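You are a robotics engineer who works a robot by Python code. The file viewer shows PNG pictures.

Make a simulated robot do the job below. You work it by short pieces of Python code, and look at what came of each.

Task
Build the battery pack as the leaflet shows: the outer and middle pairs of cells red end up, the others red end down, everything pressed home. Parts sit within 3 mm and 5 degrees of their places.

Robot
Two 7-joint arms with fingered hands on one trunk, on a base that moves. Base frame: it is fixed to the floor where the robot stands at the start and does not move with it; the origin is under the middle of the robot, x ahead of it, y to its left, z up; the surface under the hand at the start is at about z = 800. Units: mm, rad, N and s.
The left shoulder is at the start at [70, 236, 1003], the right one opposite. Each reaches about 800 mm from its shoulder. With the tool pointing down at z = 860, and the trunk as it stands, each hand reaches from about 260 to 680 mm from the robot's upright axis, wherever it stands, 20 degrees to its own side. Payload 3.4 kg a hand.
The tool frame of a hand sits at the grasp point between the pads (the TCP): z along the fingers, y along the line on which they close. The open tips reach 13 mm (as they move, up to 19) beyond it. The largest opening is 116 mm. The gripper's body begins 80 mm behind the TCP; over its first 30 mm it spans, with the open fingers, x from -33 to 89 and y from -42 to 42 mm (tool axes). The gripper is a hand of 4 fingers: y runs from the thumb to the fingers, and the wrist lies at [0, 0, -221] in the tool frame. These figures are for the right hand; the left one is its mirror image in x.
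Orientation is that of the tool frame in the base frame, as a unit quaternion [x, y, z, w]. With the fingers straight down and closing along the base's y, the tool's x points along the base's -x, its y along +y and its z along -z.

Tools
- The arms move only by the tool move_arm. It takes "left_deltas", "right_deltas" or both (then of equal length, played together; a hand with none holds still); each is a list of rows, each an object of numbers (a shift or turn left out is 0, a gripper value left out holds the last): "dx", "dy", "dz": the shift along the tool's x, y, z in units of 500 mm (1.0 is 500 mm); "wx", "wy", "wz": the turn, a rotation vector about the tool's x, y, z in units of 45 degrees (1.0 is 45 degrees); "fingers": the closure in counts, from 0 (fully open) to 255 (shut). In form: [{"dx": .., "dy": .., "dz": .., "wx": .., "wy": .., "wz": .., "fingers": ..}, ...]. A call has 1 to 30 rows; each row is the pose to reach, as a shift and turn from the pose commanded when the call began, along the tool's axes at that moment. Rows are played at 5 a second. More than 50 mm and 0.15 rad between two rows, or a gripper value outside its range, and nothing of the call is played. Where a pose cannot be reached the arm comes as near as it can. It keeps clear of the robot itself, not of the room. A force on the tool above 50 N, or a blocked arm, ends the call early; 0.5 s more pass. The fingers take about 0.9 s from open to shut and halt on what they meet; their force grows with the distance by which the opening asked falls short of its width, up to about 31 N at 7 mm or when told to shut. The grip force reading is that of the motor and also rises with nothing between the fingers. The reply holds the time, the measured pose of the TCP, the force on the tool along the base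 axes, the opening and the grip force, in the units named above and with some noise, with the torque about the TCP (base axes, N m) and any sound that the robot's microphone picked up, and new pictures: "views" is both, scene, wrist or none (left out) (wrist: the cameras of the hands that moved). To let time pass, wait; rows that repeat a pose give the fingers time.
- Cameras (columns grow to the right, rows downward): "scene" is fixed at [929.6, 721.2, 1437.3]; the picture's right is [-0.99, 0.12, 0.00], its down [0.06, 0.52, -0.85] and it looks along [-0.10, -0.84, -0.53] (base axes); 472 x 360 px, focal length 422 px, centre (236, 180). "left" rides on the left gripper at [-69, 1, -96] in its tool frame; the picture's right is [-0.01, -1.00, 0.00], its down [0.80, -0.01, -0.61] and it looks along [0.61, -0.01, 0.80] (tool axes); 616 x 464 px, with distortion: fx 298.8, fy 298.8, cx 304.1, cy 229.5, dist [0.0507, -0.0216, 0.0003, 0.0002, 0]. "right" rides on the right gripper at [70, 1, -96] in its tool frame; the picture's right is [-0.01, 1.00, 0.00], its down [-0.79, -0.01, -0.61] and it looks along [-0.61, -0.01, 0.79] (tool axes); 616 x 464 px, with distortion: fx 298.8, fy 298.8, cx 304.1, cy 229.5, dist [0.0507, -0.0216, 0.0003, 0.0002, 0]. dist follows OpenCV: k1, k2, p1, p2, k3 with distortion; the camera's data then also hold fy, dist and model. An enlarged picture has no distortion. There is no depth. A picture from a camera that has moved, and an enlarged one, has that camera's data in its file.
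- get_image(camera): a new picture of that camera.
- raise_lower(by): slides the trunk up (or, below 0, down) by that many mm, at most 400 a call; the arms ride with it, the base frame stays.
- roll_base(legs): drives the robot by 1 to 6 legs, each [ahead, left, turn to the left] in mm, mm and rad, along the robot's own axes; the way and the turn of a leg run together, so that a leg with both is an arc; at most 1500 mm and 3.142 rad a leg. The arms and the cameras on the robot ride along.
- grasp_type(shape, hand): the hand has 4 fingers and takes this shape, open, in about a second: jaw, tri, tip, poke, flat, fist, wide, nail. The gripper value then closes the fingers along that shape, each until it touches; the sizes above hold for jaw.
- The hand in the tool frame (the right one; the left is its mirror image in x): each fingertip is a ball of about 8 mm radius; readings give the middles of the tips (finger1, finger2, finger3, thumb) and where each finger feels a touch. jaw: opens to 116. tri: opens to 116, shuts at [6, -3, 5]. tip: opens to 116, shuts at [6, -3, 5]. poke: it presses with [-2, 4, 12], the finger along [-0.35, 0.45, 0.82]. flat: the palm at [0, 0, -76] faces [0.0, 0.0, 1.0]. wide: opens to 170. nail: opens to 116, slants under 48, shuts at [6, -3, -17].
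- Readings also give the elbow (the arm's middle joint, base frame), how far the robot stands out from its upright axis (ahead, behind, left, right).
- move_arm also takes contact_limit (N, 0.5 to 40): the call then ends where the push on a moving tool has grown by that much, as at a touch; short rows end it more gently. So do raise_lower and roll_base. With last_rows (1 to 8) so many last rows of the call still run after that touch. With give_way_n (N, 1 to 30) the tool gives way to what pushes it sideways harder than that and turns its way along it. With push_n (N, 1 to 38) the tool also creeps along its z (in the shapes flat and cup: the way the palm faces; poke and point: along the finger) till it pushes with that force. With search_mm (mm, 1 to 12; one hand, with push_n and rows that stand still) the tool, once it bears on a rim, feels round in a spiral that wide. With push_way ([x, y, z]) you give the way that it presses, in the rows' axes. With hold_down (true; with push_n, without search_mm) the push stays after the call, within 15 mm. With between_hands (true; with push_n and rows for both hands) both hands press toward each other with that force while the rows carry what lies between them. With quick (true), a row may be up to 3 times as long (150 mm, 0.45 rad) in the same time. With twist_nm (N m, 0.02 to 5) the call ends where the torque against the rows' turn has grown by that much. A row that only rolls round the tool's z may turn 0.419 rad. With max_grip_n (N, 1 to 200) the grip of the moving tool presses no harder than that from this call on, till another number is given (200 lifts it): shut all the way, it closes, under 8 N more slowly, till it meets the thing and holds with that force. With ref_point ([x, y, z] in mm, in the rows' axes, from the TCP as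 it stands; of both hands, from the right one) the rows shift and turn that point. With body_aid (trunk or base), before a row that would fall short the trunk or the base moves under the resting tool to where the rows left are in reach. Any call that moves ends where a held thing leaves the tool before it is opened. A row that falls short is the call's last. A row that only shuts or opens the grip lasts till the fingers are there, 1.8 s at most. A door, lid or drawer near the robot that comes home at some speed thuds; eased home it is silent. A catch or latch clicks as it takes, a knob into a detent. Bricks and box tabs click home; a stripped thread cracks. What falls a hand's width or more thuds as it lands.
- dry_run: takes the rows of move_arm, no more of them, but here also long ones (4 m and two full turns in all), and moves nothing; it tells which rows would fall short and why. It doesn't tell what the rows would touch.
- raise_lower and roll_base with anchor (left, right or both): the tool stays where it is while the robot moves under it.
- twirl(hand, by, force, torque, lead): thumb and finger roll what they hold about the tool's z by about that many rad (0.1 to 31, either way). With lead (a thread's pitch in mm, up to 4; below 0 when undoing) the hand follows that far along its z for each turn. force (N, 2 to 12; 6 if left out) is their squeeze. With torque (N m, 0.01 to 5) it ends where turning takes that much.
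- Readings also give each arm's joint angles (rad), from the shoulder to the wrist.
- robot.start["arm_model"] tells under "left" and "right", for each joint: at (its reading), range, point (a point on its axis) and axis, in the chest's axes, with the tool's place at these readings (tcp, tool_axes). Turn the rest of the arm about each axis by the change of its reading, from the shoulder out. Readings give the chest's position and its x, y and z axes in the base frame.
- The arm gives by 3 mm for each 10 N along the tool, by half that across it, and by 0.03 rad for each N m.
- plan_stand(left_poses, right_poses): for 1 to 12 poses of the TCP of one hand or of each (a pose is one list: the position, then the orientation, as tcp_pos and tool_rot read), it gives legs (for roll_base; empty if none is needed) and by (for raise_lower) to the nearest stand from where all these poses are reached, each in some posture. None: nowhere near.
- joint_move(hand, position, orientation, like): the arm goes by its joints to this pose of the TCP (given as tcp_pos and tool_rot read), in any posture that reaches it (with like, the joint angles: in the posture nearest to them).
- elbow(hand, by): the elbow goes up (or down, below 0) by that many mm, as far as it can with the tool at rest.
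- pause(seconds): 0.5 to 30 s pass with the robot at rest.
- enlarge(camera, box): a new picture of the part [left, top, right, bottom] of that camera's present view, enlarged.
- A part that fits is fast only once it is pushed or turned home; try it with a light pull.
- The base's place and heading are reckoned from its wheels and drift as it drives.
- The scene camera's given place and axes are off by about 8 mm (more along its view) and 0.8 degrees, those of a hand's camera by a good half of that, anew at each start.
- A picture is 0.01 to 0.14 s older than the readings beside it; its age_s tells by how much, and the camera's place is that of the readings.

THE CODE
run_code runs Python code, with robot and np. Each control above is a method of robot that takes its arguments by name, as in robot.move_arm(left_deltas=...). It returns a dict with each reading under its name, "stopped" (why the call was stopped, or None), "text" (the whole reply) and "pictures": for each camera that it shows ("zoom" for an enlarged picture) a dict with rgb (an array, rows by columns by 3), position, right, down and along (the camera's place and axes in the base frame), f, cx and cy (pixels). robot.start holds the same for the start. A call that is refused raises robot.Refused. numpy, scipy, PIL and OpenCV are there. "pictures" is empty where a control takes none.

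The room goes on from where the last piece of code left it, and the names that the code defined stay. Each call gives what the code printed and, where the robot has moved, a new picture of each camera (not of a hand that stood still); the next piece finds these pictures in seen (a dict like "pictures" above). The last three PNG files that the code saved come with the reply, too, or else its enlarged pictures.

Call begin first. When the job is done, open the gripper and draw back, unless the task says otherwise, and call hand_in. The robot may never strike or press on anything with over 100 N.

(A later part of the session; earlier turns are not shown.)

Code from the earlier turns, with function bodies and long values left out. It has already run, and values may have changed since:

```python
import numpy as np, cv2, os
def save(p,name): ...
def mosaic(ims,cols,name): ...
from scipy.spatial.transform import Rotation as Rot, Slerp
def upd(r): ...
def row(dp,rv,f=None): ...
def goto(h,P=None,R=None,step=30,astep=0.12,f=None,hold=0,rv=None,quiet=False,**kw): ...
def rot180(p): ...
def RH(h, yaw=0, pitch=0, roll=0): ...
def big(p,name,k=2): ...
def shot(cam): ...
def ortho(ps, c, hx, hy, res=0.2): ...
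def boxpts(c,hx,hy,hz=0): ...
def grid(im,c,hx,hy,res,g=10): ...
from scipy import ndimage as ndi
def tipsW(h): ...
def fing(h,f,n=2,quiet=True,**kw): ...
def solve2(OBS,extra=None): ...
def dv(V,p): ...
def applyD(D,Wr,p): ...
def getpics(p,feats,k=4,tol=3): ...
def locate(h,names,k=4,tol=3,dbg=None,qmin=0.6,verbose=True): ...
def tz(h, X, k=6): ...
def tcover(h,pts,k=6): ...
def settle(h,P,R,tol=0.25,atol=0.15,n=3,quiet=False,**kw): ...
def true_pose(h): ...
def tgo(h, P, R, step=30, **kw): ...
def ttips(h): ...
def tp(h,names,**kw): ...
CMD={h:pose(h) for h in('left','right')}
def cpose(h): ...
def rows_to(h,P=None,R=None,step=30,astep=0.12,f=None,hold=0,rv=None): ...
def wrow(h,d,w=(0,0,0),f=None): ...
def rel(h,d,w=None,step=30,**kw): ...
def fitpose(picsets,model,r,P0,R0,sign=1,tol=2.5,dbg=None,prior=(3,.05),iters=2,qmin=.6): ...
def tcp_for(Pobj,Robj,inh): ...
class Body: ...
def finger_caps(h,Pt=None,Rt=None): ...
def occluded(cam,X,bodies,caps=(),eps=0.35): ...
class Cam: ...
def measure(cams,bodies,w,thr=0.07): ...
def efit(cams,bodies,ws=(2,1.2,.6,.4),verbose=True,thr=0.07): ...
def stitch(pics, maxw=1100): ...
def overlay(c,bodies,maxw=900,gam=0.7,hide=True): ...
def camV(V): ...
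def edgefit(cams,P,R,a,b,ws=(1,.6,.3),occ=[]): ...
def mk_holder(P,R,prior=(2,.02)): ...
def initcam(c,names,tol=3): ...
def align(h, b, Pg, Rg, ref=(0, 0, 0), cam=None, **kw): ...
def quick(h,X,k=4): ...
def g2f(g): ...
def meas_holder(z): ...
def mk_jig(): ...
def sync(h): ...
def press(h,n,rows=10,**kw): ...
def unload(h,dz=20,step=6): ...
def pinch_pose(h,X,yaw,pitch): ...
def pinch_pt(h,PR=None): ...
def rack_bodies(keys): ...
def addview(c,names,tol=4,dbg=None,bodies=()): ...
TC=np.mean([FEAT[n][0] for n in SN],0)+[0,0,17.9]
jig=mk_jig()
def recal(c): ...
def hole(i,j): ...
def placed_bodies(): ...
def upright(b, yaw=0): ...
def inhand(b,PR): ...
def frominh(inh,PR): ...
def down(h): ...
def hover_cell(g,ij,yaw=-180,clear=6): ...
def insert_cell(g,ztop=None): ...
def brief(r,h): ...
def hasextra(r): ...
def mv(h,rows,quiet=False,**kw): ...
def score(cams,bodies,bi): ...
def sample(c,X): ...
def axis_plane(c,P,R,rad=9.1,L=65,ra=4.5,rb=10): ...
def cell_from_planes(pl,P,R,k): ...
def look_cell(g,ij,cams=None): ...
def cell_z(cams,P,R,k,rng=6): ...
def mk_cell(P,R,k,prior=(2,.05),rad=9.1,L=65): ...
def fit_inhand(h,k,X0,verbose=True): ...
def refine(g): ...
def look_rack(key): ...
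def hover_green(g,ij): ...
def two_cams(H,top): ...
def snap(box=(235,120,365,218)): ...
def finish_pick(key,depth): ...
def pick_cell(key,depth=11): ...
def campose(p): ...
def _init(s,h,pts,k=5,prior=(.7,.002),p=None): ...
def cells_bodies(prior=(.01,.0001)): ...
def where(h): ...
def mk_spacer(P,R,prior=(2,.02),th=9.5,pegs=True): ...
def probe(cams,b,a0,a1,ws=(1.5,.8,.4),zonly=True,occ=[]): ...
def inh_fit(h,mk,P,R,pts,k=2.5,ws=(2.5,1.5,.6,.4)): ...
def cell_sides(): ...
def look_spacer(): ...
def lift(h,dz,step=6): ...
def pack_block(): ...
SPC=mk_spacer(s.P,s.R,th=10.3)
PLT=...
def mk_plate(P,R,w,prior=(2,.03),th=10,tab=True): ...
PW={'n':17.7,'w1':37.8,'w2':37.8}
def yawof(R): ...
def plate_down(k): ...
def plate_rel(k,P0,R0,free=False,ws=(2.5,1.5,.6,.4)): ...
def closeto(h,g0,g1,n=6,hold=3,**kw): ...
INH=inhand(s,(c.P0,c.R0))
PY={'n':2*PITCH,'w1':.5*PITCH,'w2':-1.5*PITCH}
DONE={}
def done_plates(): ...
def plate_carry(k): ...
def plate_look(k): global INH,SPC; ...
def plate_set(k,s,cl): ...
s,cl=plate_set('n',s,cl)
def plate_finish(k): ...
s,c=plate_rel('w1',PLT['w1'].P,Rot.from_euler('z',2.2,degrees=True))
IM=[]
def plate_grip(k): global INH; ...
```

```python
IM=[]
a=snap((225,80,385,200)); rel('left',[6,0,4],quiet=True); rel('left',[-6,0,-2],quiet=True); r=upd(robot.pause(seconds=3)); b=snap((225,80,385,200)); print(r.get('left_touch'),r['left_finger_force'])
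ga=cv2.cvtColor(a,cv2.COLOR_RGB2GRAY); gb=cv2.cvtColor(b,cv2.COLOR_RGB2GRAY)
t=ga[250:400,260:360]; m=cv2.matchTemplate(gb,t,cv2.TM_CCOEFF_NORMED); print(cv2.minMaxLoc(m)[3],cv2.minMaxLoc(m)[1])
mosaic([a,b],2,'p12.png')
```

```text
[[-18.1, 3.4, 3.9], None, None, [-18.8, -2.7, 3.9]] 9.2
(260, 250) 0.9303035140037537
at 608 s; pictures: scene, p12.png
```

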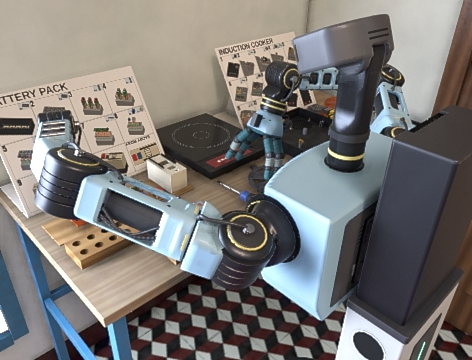

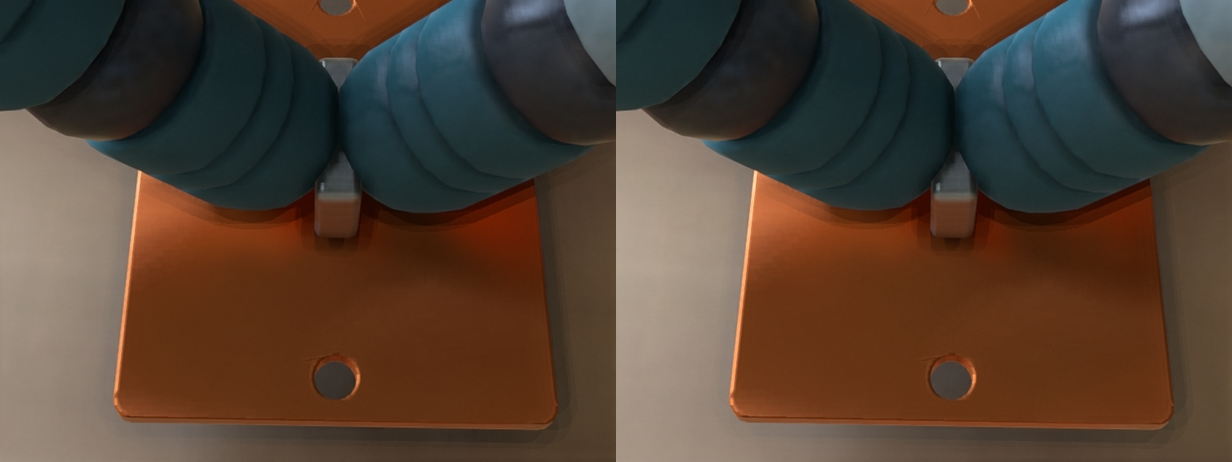

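```python
def done_plates(): return [mk_plate(SPC.W([0,PY[k],2.0]),SPC.R,PW[k],prior=(.3,.01)) for k in DONE]
def level_inh(k):
    global INH
    PR=CMD['left']; P,R=frominh(INH,PR); s=Body('x',P,Rot.from_euler('z',yawof(R),degrees=True)); INH=inhand(s,PR)
level_inh('w1')
IM=[]; plate_carry('w1'); s,cl=plate_look('w1'); mosaic(IM,2,'p13.png')
```

```text
score [170, 178] [68, 100] plate in spacer frame [-0.11  0.21 10.32] [ 0.07 -0.6   0.16]
at 614 s; pictures: scene, left, p13.png
```

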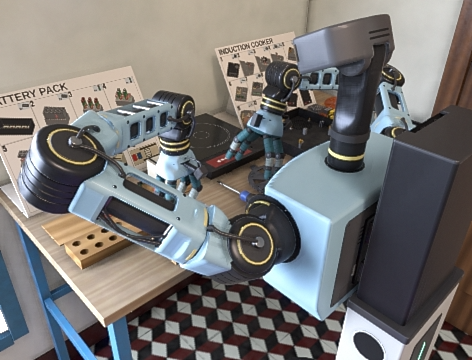

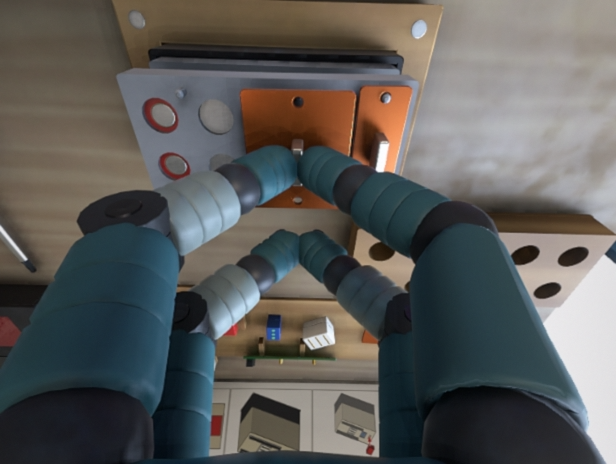

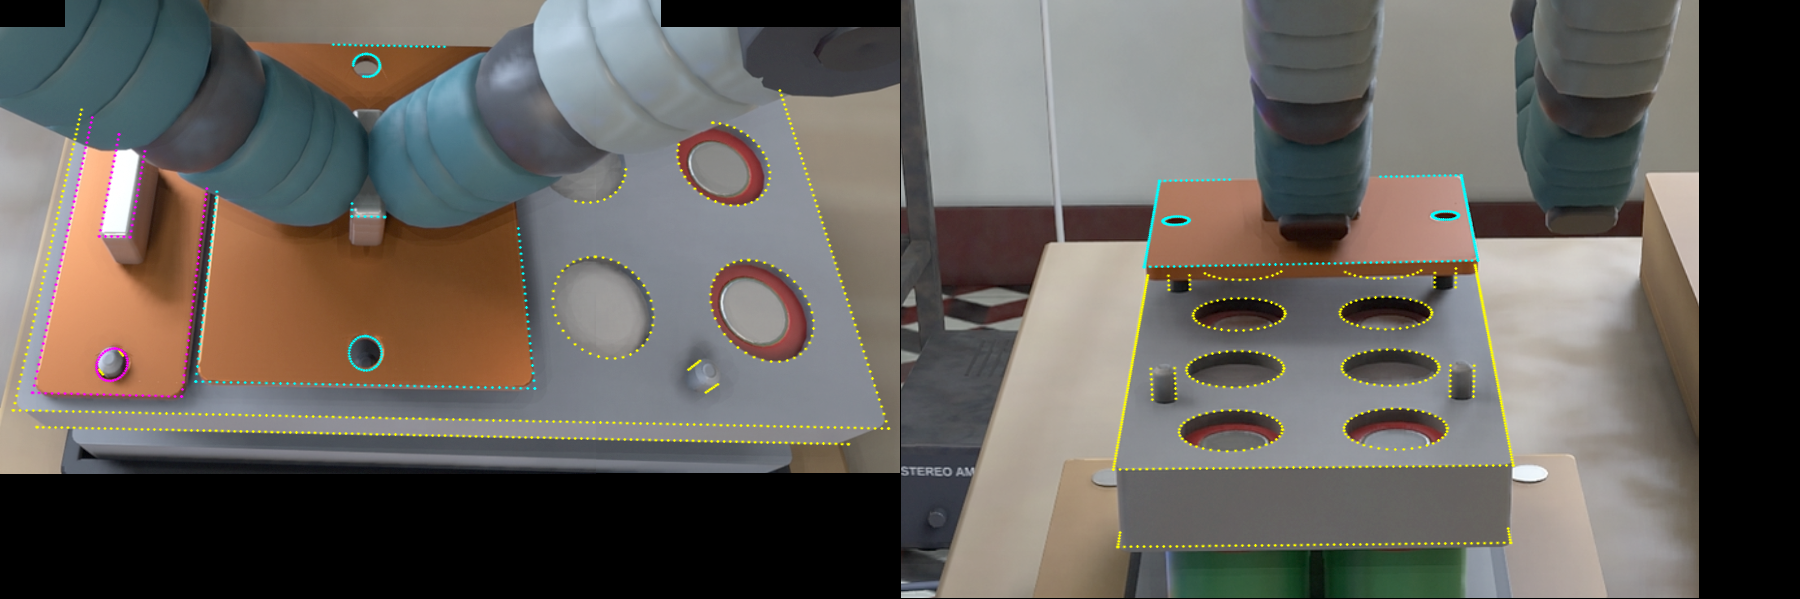

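```python
def plate_set(k,s,cl):
    Rs=Rot.from_euler('z',yawof(SPC.R),degrees=True); T=SPC.W([0,PY[k],0])
    for it in range(4):
        align('left',s,T+[0,0,7.9],Rs,cam=cl,quiet=True); del IM[-2:]; s,cl=plate_look(k)
        e=SPC.R.inv().apply(s.P-T)
        if np.abs(e[:2]).max()<.4 and abs(yawof(SPC.R.inv()*s.R))<.5: break
    r=rel('left',[-e[0]*.6,-e[1]*.6,-(e[2]-2)-1.5],step=.8,contact_limit=2.5,alpha=0); print(r.get('left_touch'))
    return plate_look(k)
s,cl=plate_set('w1',s,cl); mosaic(IM[-2:],2,'p14.png')
```

```text
align: shift [ 0.23 -0.18 -2.6 ] turn [-0.19  0.52 -0.08]
 score [160, 187] [75, 84] plate in spacer frame [-0.03  0.04  7.47] [-0.2  -0.38  0.03]
   L t 617.1 p [362.5 137.4 890.3] ypr [ 1.07 -0.41  0.05] F [-1.3 -0.1  2.5] gap 1.4 gf 9.3 
     > heard: snap
[[-17.3, 3.1, 4.0], None, None, [-18.0, -1.6, 2.4]]
 score [162, 191] [75, 92] plate in spacer frame [-0.06 -0.06  2.24] [ 0.1  -0.02  0.25]
at 617 s; pictures: scene, left, p14.png
```

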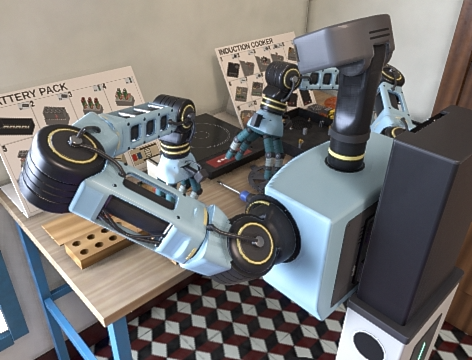

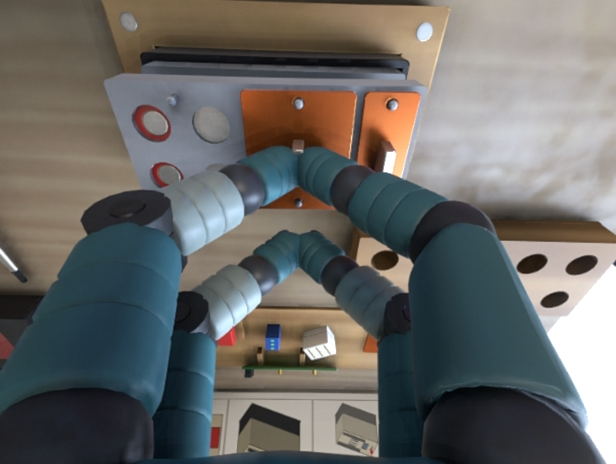

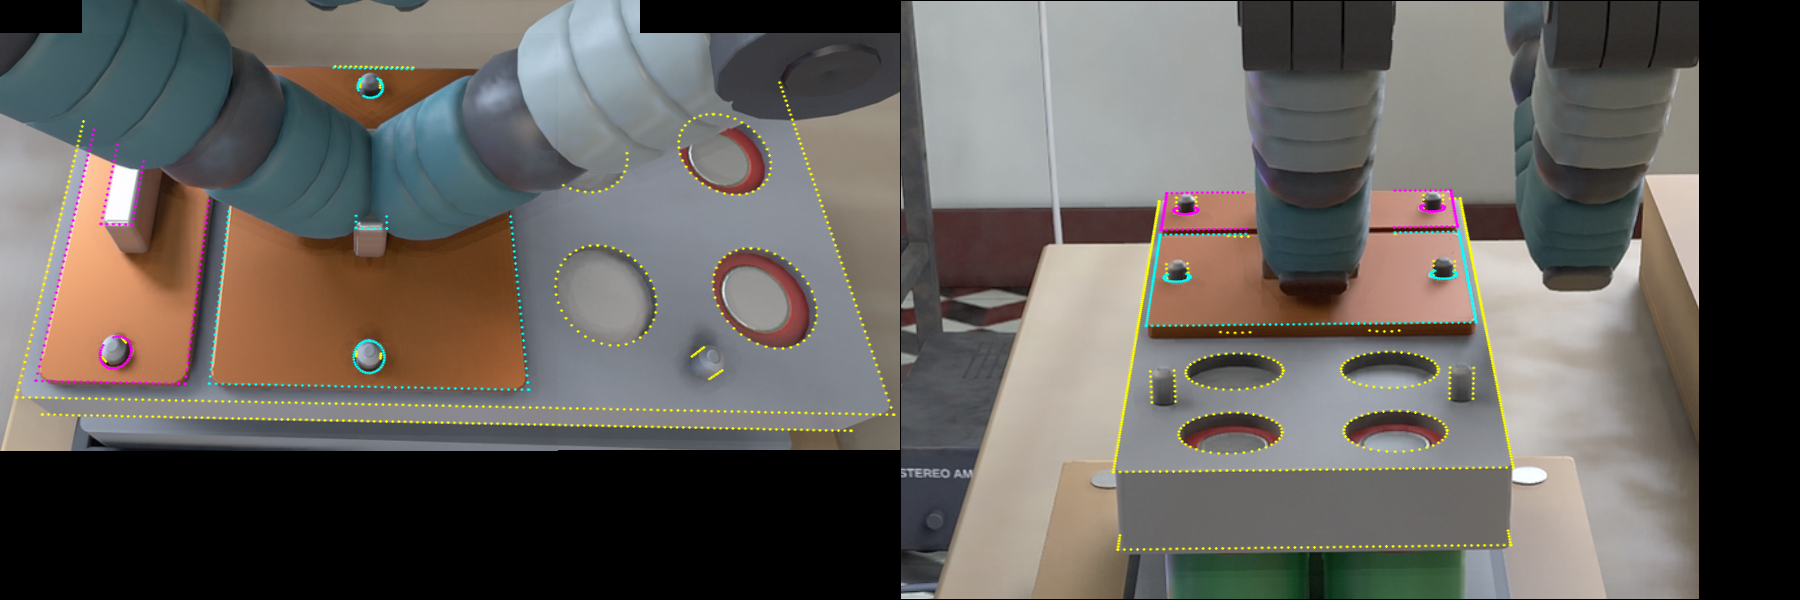

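```python
IM=[]
plate_finish('w1')
IM.append(quick('right',SPC.P+[0,5,5],6))
rel('left',[0,0,15],quiet=True)
goto('left',[570,227,905],RH('left',0),quiet=True)
plate_down('w2'); r=press('left',2,6)
plate_grip('w2'); mosaic(IM,3,'p15.png')
```

```text
L t 618.9 p [361.5 137.1 890.1] ypr [ 1.12 -0.51  0.  ] F [ 0.9  1.4 12.5] gap 2.3 gf 9.1 
   touch [[-16.4, 3.5, 7.5], None, None, [-17.2, -4.3, 6.8]]
   L t 619.7 p [361.5 137.1 890.4] ypr [ 1.12 -0.51  0.  ] F [1.  0.9 3. ] gap 1.8 gf 8.9 
   L t 622.9 p [362.3 136.  914.2] ypr [ 1.12 -0.36 -0.05] F [ 0.6 -0.2  0.5] gap 10.3 gf 0.0 
  edges {('left', 'plate'): (117, 0.81)}
   plate P [564.59 225.21 804.26] yaw,ry,rx [-1.75 -0.02  0.01] sd [0.06 0.04 0.17] [0.16 0.15 0.15]
   cam left tcp off [-0.  0. -0.] [ 0.  0. -0.]
 plate rel. to pinch [  1.2   -1.08 -20.6 ] 0.1513140143886813
   L t 631.0 p [584.4 224.9 819.8] ypr [-1.85 -0.    0.  ] F [ 0.6  0.3 -0.7] gap 15.5 gf 0.1 STOP: stopped in row 5 (left hand): the force on the tool changed by as much
None [ 0.8   0.3  11.04]
   L t 632.6 p [584.5 224.7 819.6] ypr [-1.85 -0.1  -0.05] F [-0.7  0.1  1.5] gap 16.4 gf 0.0 
   touch [None, None, None, [-18.6, -17.2, 14.2]]
   L t 633.9 p [584.1 224.6 819.8] ypr [-1.85 -0.    0.  ] F [-0.3 -0.   3.1] gap 15.7 gf 0.1 
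   touch [None, None, None, [-18.0, -18.1, 13.8]]
   L t 635.8 p [585.4 225.6 819.9] ypr [-1.85 -0.2  -0.11] F [-0.9 -1.   1.4] gap 0.0 gf 9.0 
[[-18.3, 5.9, 6.3], None, None, [-19.2, 1.2, 4.5]] [[-19.1, 10.5, 4.0], [19.6, 6.2, 4.3], [19.1, -5.1, 4.4], [-19.7, -4.7, 4.4]]
 plate-pinch [ -0.03   0.22 -10.48] plate [564.85 226.27 804.68] [-1.91 -0.31  0.17] [33]
   L t 637.2 p [583.8 226.5 830. ] ypr [-1.85 -0.    0.  ] F [-0.  -0.4  0. ] gap 0.0 gf 9.1 
[[-19.5, 4.9, 5.1], None, None, [-18.7, 1.1, 4.9]]
 plate-pinch [-0.56 -0.83 -9.96] plate [565.   225.6  814.16] [-2.28 -0.8   0.35] [45]
at 637 s; pictures: scene, left, p15.png
```

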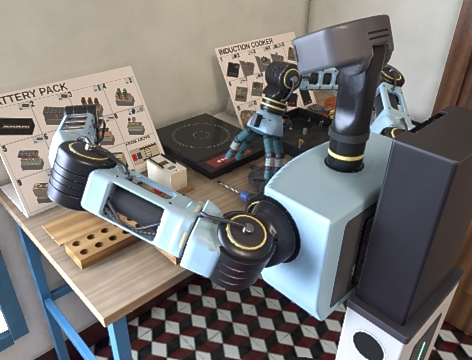

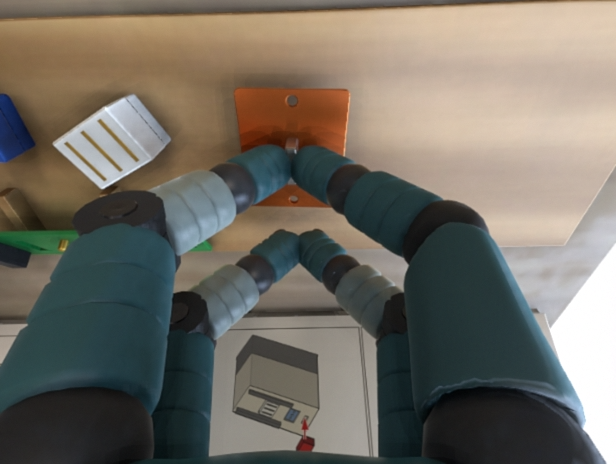

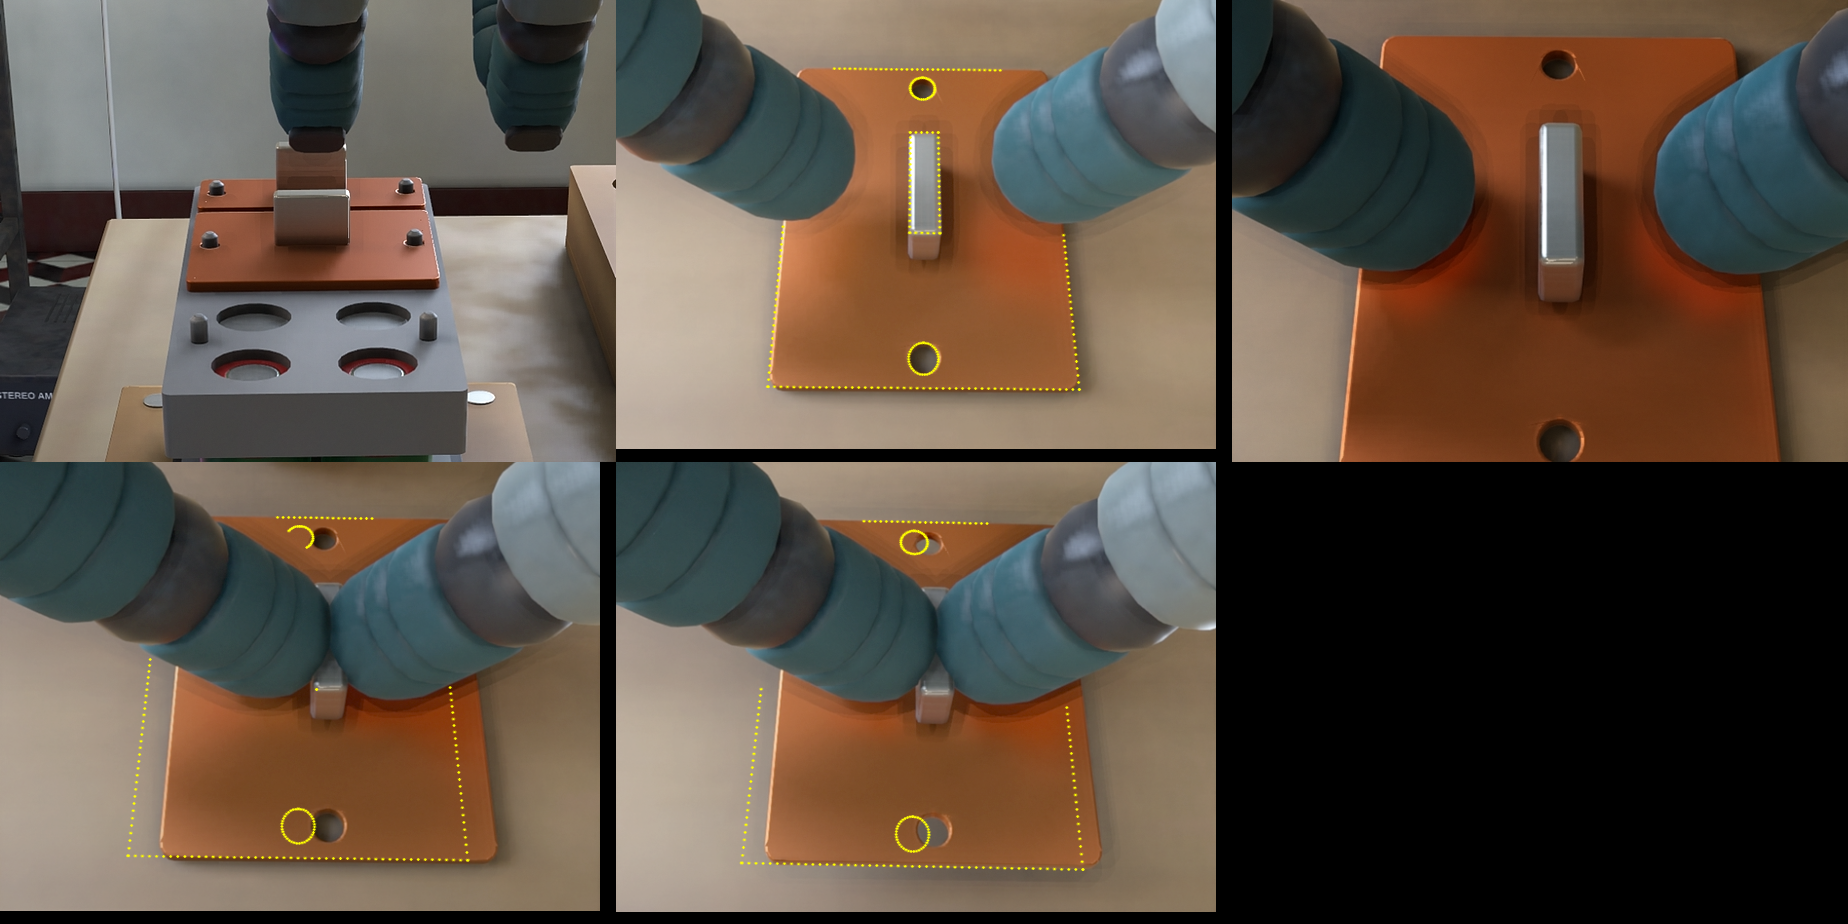

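```python
IM=[]
Pp=pinch_pt('left',campose(shot('left')))
s,c=plate_rel('w2',Pp+[0,-3.4,-10.2],Rot.from_euler('z',-2,degrees=True)); INH=inhand(s,(c.P0,c.R0)); level_inh('w2')
a=snap((225,80,385,200)); rel('left',[6,0,4],quiet=True); r=upd(robot.pause(seconds=2)); b=snap((225,80,385,200)); print(r.get('left_touch'),r['left_finger_force'])
ga=cv2.cvtColor(a,cv2.COLOR_RGB2GRAY); gb=cv2.cvtColor(b,cv2.COLOR_RGB2GRAY)
m=cv2.matchTemplate(gb,ga[250:400,280:380],cv2.TM_CCOEFF_NORMED); loc=cv2.minMaxLoc(m)[3]; print(loc)
if abs(loc[0]-280)+abs(loc[1]-250)<3 and score([c],[s],0)[0]>60:
    plate_carry('w2'); s,cl=plate_look('w2')
mosaic(IM,3,'p16.png')
```

```text
plate-pinch [ -0.55  -3.17 -10.65] plate [565.01 223.26 813.47] [-2.07 -0.03  0.  ] [64]
[[-19.2, 4.1, 4.2], None, None, [-19.2, 0.2, 4.8]] 9.0
(281, 251)
 score [91, 109] [65, 81] plate in spacer frame [0.49 0.55 9.58] [-0.08 -0.15  2.66]
at 646 s; pictures: scene, left
```

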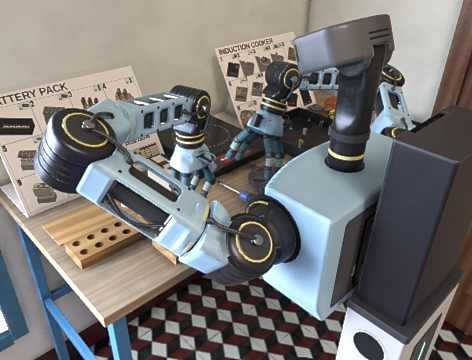

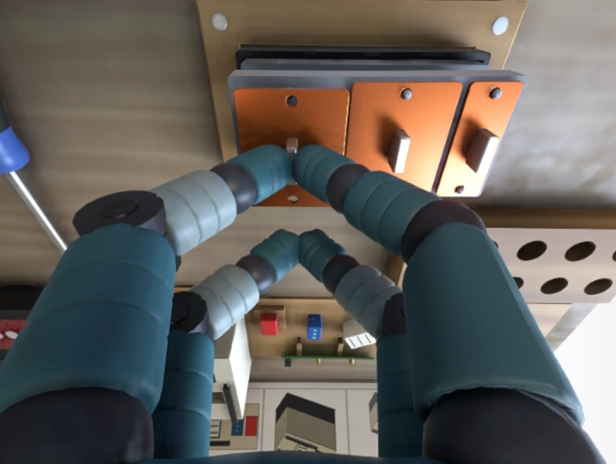

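```python
mosaic(IM[-2:],2,'p16.png')
```

```text
at 646 s; pictures: p16.png
```

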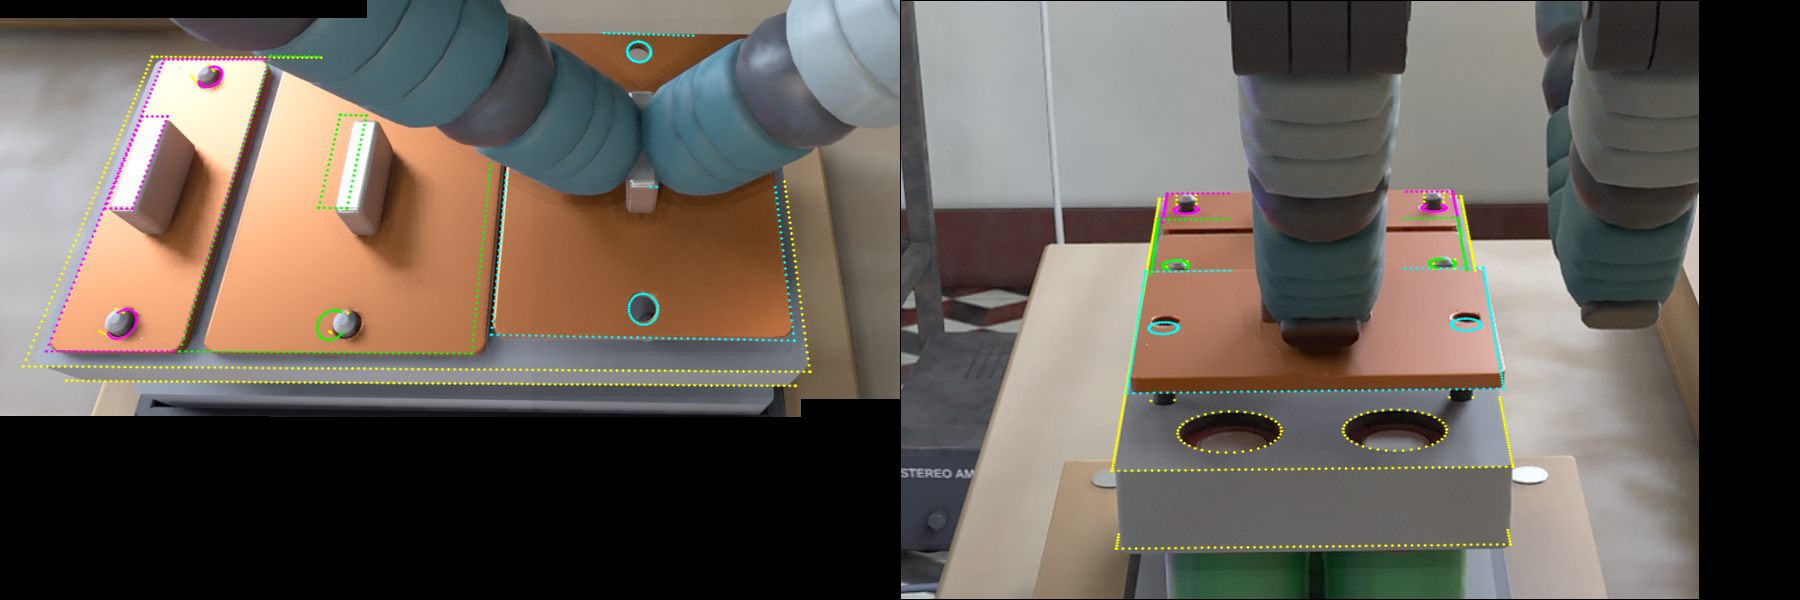

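```python
def escore(c,bodies,idx,offs):
    cam=c.pic(0)['position']; Xs=[];Ns=[]
    for i in idx:
        b=bodies[i]; m,t,_=b.local(cam)
        if not len(m): continue
        X=b.W(m); T=b.R.apply(t); v=~occluded(cam,X,bodies,c.caps); n=np.cross(T,X-cam); n/=np.linalg.norm(n,axis=1)[:,None]+1e-9; Xs.append(X[v]); Ns.append(n[v])
    X=np.concatenate(Xs); N=np.concatenate(Ns); _,ok=sample(c,X); X=X[ok]; N=N[ok]
    if not len(X): return np.zeros(len(offs))
    ss=np.arange(-6,6.01,.1); I,ok=sample(c,(X[:,None]+ss[None,:,None]*N[:,None]).reshape(-1,3)); I=I.reshape(len(X),len(ss),3); ok=ok.reshape(len(X),len(ss))
    g=np.zeros(ok.shape); g[:,2:-2]=np.linalg.norm(I[:,4:]-I[:,:-4],axis=2)*(ok[:,4:]&ok[:,:-4]); g=np.sqrt(np.minimum(ndi.maximum_filter1d(g,3,axis=1),3))
    j=np.clip(np.round((N@offs.T+6)/.1).astype(int),0,len(ss)-1); return g[np.arange(len(X))[:,None],j].sum(0)
def offgrid(r,st=.25):
    r=np.broadcast_to(r,3); return np.stack(np.meshgrid(*[np.arange(-a,a+.01,st) for a in r],indexing='ij'),-1).reshape(-1,3)
def coarse_cam(c,bodies,idx,r=2.5):
    O=offgrid(r); S=escore(c,bodies,idx,O); S=S*np.exp(-.01*(O**2).sum(1)); c.D[:3]-=O[S.argmax()]
def coarse_body(cams,bodies,i,r=2.5):
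    O=offgrid(r); S=sum(escore(c,bodies,[i],O) for c in cams); S=S*np.exp(-.005*(O**2).sum(1)); bodies[i].P=bodies[i].P+O[S.argmax()]
def merge(b,o):
    # add body o (same orientation) to b
    d=b.R.inv().apply(o.P-b.P); b.pts=np.r_[b.pts,o.pts+d]; b.tan=np.r_[b.tan,o.tan]; b.segs+=[s+d for s in o.segs]; b.occ+=[(t,c+d,h) for t,c,h in o.occ]; b.cyl+=[(c+d[:2],r,z0+d[2],z1+d[2],st) for c,r,z0,z1,st in o.cyl]; return b
def mk_pack(prior=(.4,.004)):
    b=mk_spacer(SPC.P,SPC.R,prior=prior,th=10.3,pegs=False); b.name='pack'
    for k,y in PY.items():
        for a in(1,-1): b.cylinder((19*a,y),1.5,2.3 if k in DONE else 0,4.2,step=1)
        if k in DONE:
            merge(b,mk_plate(SPC.W([0,y,2.2]),SPC.R,PW[k])); b.occ.append(('box',np.array([0,y,1.]),np.array([22.3,PW[k]/2,1.4])))
    return b
def pack_look(mk,extra_l=None,kl=3,rng=2,zr=15):
    global INH
    cl=Cam('left',[np.r_[boxpts(SPC.P+[0,0,5],26,53,zr)],boxpts([TC[0],TC[1],822],46,74)][:2 if extra_l is None else 1]+(extra_l or []),kl); cr=Cam('right',np.r_[boxpts(SPC.P+[0,0,5],26,53,zr),boxpts([343,60,822],46,8)],6)
    pk=mk_pack(); blk=pack_block(); P,R=frominh(INH,(cl.P0,cl.R0)); s=mk(P,R); bs=[jig,pk,s,blk]
    for c in(cl,cr): coarse_cam(c,bs,[0,1])
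    s0=Body('o',P,R,prior=(.01,.0001)); s0.occ=[(t,c,h+1.5) for t,c,h in s.occ]
    efit([cl,cr],[jig,pk,s0,blk],ws=(.8,.6,.4),verbose=False)
    s.P,s.R=frominh(INH,cl.tcp()); coarse_body([cl,cr],bs,2,rng)
    efit([cl,cr],bs,ws=(.8,.6,.4),verbose=False); INH=inhand(s,cl.tcp())
    SPC.P,SPC.R=pk.P.copy(),pk.R
    print(' scores jig',score([cl,cr],bs,0),'pack',score([cl,cr],bs,1),'part',score([cl,cr],bs,2),'| pack',pk.P,pk.R.as_euler('ZYX',degrees=True),'\n part in pack frame',pk.R.inv().apply(s.P-pk.P),(pk.R.inv()*s.R).as_euler('ZYX',degrees=True))
    IM.extend([overlay(cl,bs,1000),overlay(cr,bs,1000)]); return s,cl
def plate_look(k): return pack_look(lambda P,R:mk_plate(P,R,PW[k],prior=(1,.02)))
level_inh('w2'); IM=[]; s,cl=plate_look('w2'); print(PY['w2']); mosaic(IM[-2:],2,'p17.png')
```

```text
scores jig [85, 172] pack [290, 215] part [73, 103] | pack [342.19 126.79 875.39] [0.71 0.05 0.02] 
 part in pack frame [  0.41 -29.63  10.52] [-0.1  -0.1   0.01]
-30.630000000000003
at 646 s; pictures: p17.png
```

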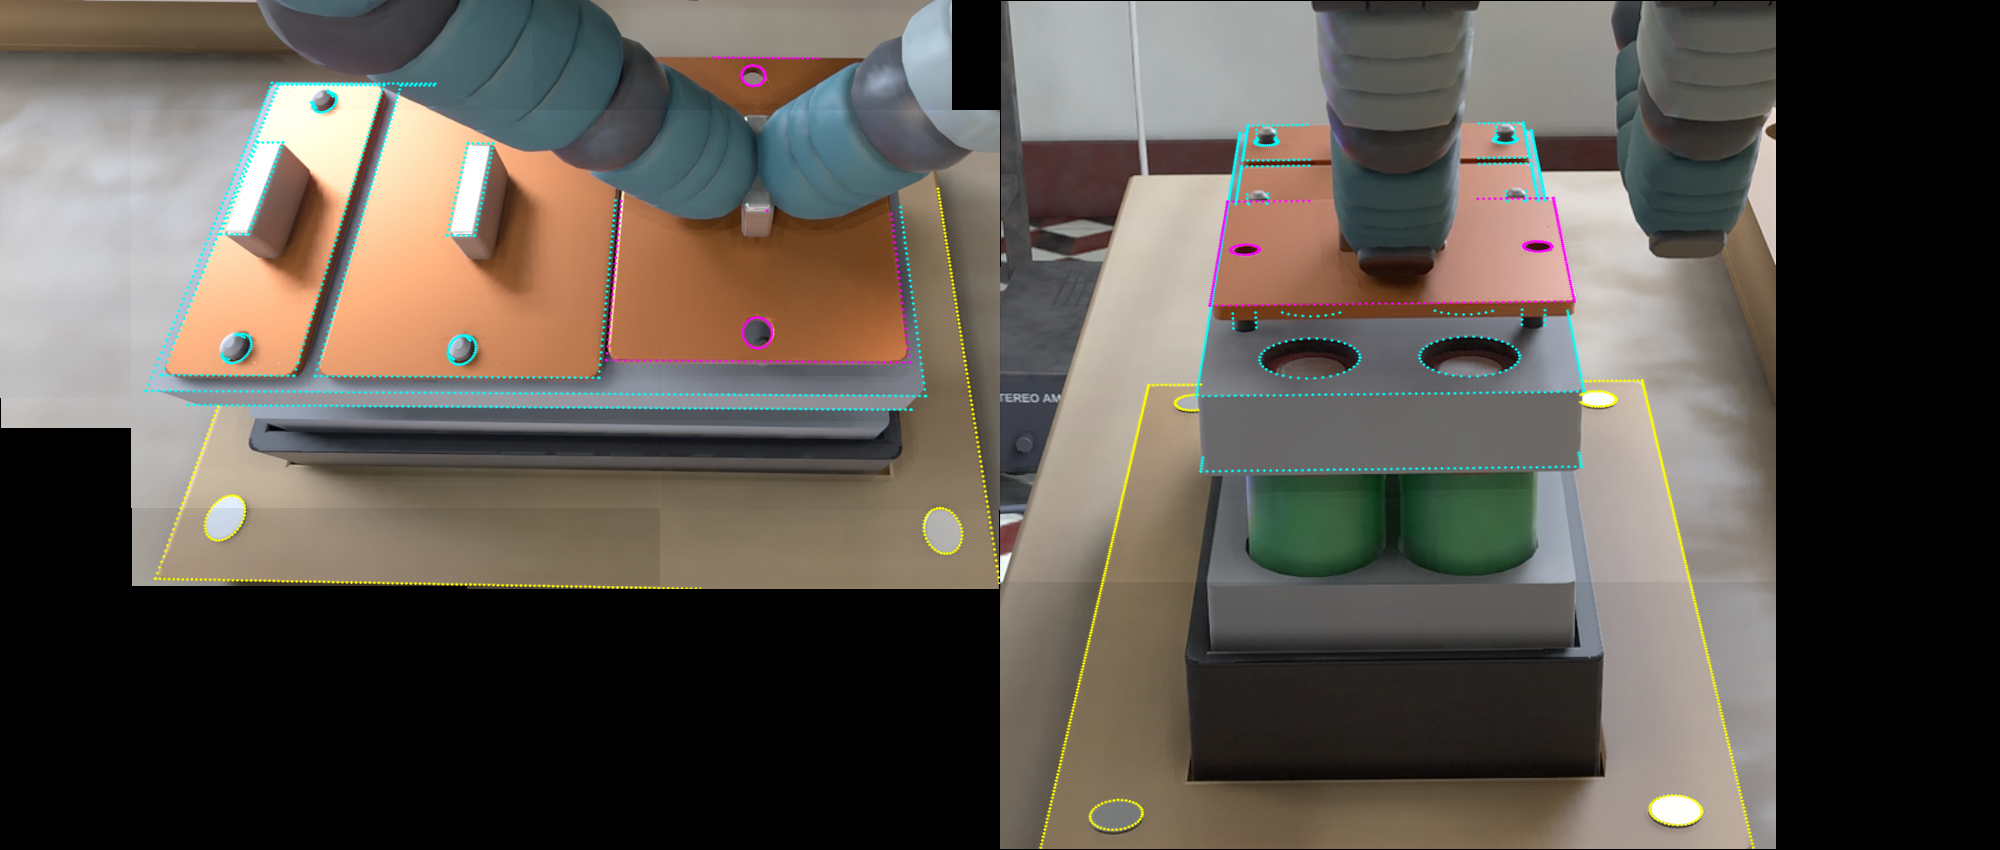

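```python
s,cl=plate_set('w2',s,cl); mosaic(IM[-2:],2,'p18.png')
```

```text
align: shift [-0.4  -0.96 -2.64] turn [-0.03  0.05  0.1 ]
 scores jig [85, 175] pack [293, 241] part [76, 103] | pack [342.16 126.96 875.29] [ 0.74  0.02 -0.02] 
 part in pack frame [  0.74 -30.84   7.6 ] [-0.1  -0.14  0.05]
  align: shift [-0.7   0.05  0.34] turn [-0.03  0.12  0.06]
 scores jig [100, 174] pack [301, 240] part [65, 105] | pack [342.19 127.03 875.3 ] [ 0.76  0.03 -0.  ] 
 part in pack frame [  0.12 -31.37   8.05] [ 0.23  0.32 -0.12]
  align: shift [-0.23  0.37  0.06] turn [ 0.13 -0.35 -0.28]
 scores jig [94, 174] pack [300, 229] part [71, 99] | pack [342.25 127.09 875.27] [ 0.75  0.09 -0.  ] 
 part in pack frame [ -0.69 -30.73   7.64] [ 0.06 -0.19 -0.1 ]
  align: shift [ 0.63 -0.25  0.34] turn [ 0.1   0.1  -0.09]
 scores jig [81, 173] pack [305, 238] part [68, 97] | pack [342.19 126.91 875.34] [0.73 0.06 0.02] 
 part in pack frame [  0.38 -30.77   7.56] [-0.2  -0.48 -0.07]
   L t 650.0 p [361.8  97.3 890.7] ypr [ 0.45  0.21 -0.15] F [ 0.2 -0.5  2. ] gap 0.0 gf 9.1 
     > heard: snap
[[-19.2, 5.0, 3.6], None, None, [-19.0, -1.6, 6.1]]
 scores jig [75, 174] pack [272, 260] part [77, 104] | pack [342.26 126.88 875.15] [ 0.84 -0.02  0.03] 
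 part in pack frame [ -0.06 -30.84   2.2 ] [ 0.01 -0.01  0.16]
at 650 s; pictures: scene, left, p18.png
```

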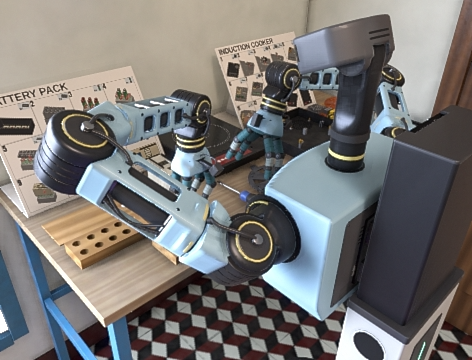

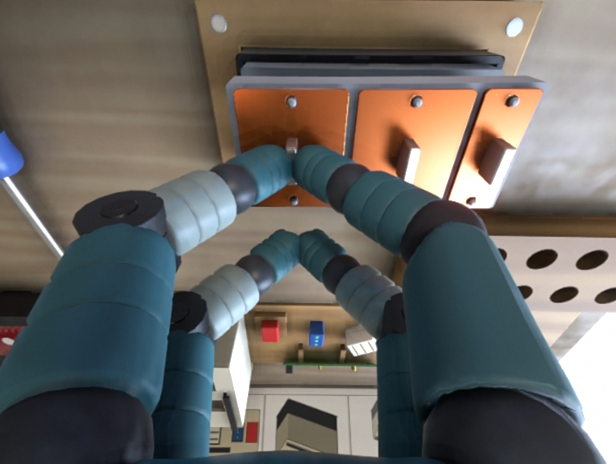

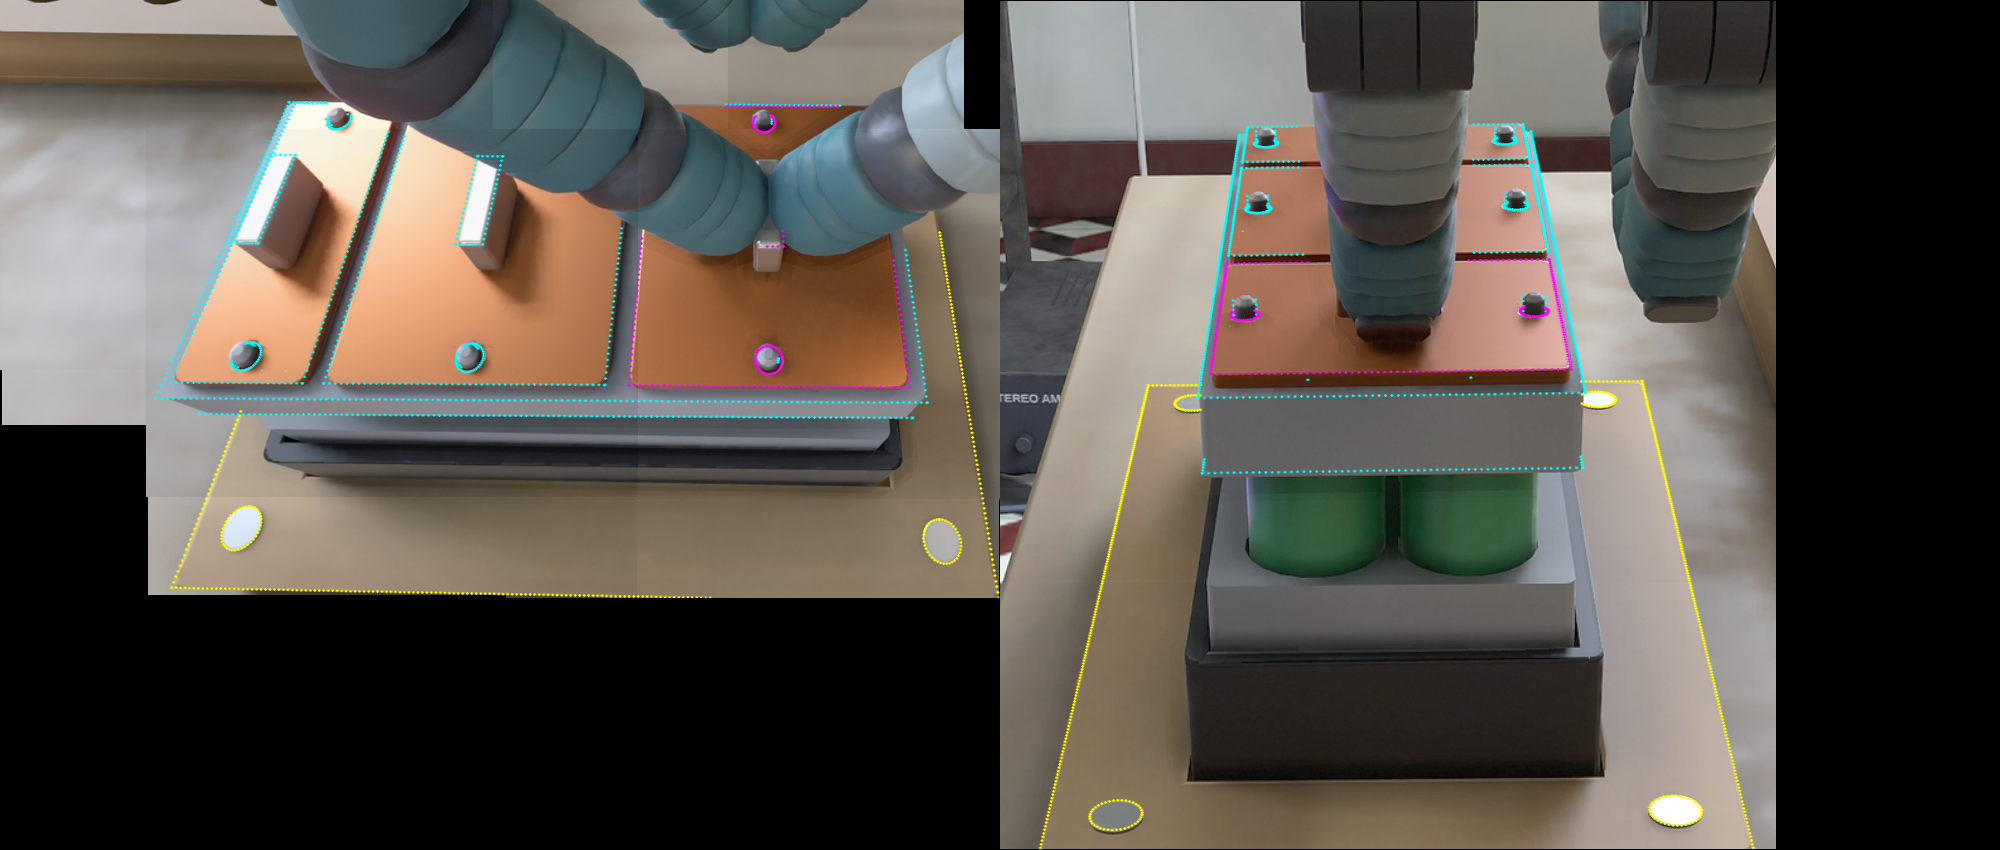

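```python
plate_finish('w2'); rel('left',[0,0,20],quiet=True)
goto('left',[520,60,960],RH('left',0,15),f=0,hold=3,quiet=True); fing('left',0)
p=shot('left'); big(p,'b0.png')
goto('left',[590,125,905],RH('left',0,0),quiet=True)
BD=np.array([585,120,808.])
c1=Cam('left',boxpts(BD,48,70,10),4)
save(grid(ortho(c1.all(),BD,50,75,.1),BD,50,75,.1),'b1.png')
goto('left',[585,150,900],RH('left',-90,12),quiet=True)
c2=Cam('left',boxpts(BD,48,70,10),4)
save(rot180(stitch(c2.all(),1500)),'b2.png')
```

```text
L t 651.8 p [361.8  97.3 890.4] ypr [ 0.45 -0.1  -0.05] F [ 0.7 -0.  11.5] gap 0.0 gf 8.9 
   touch [[-18.3, 6.3, 6.3], None, None, [-18.6, -0.9, 9.4]]
   L t 652.4 p [361.6  97.2 890.7] ypr [ 0.45 -0.    0.  ] F [0.7 0.1 3.5] gap 0.0 gf 9.2 
   L t 656.5 p [362.1  99.  916.3] ypr [0.45 0.26 0.  ] F [-0.1 -0.6  0.6] gap 10.0 gf 0.0
at 664 s; pictures: scene, left, b0.png, b1.png, b2.png
```

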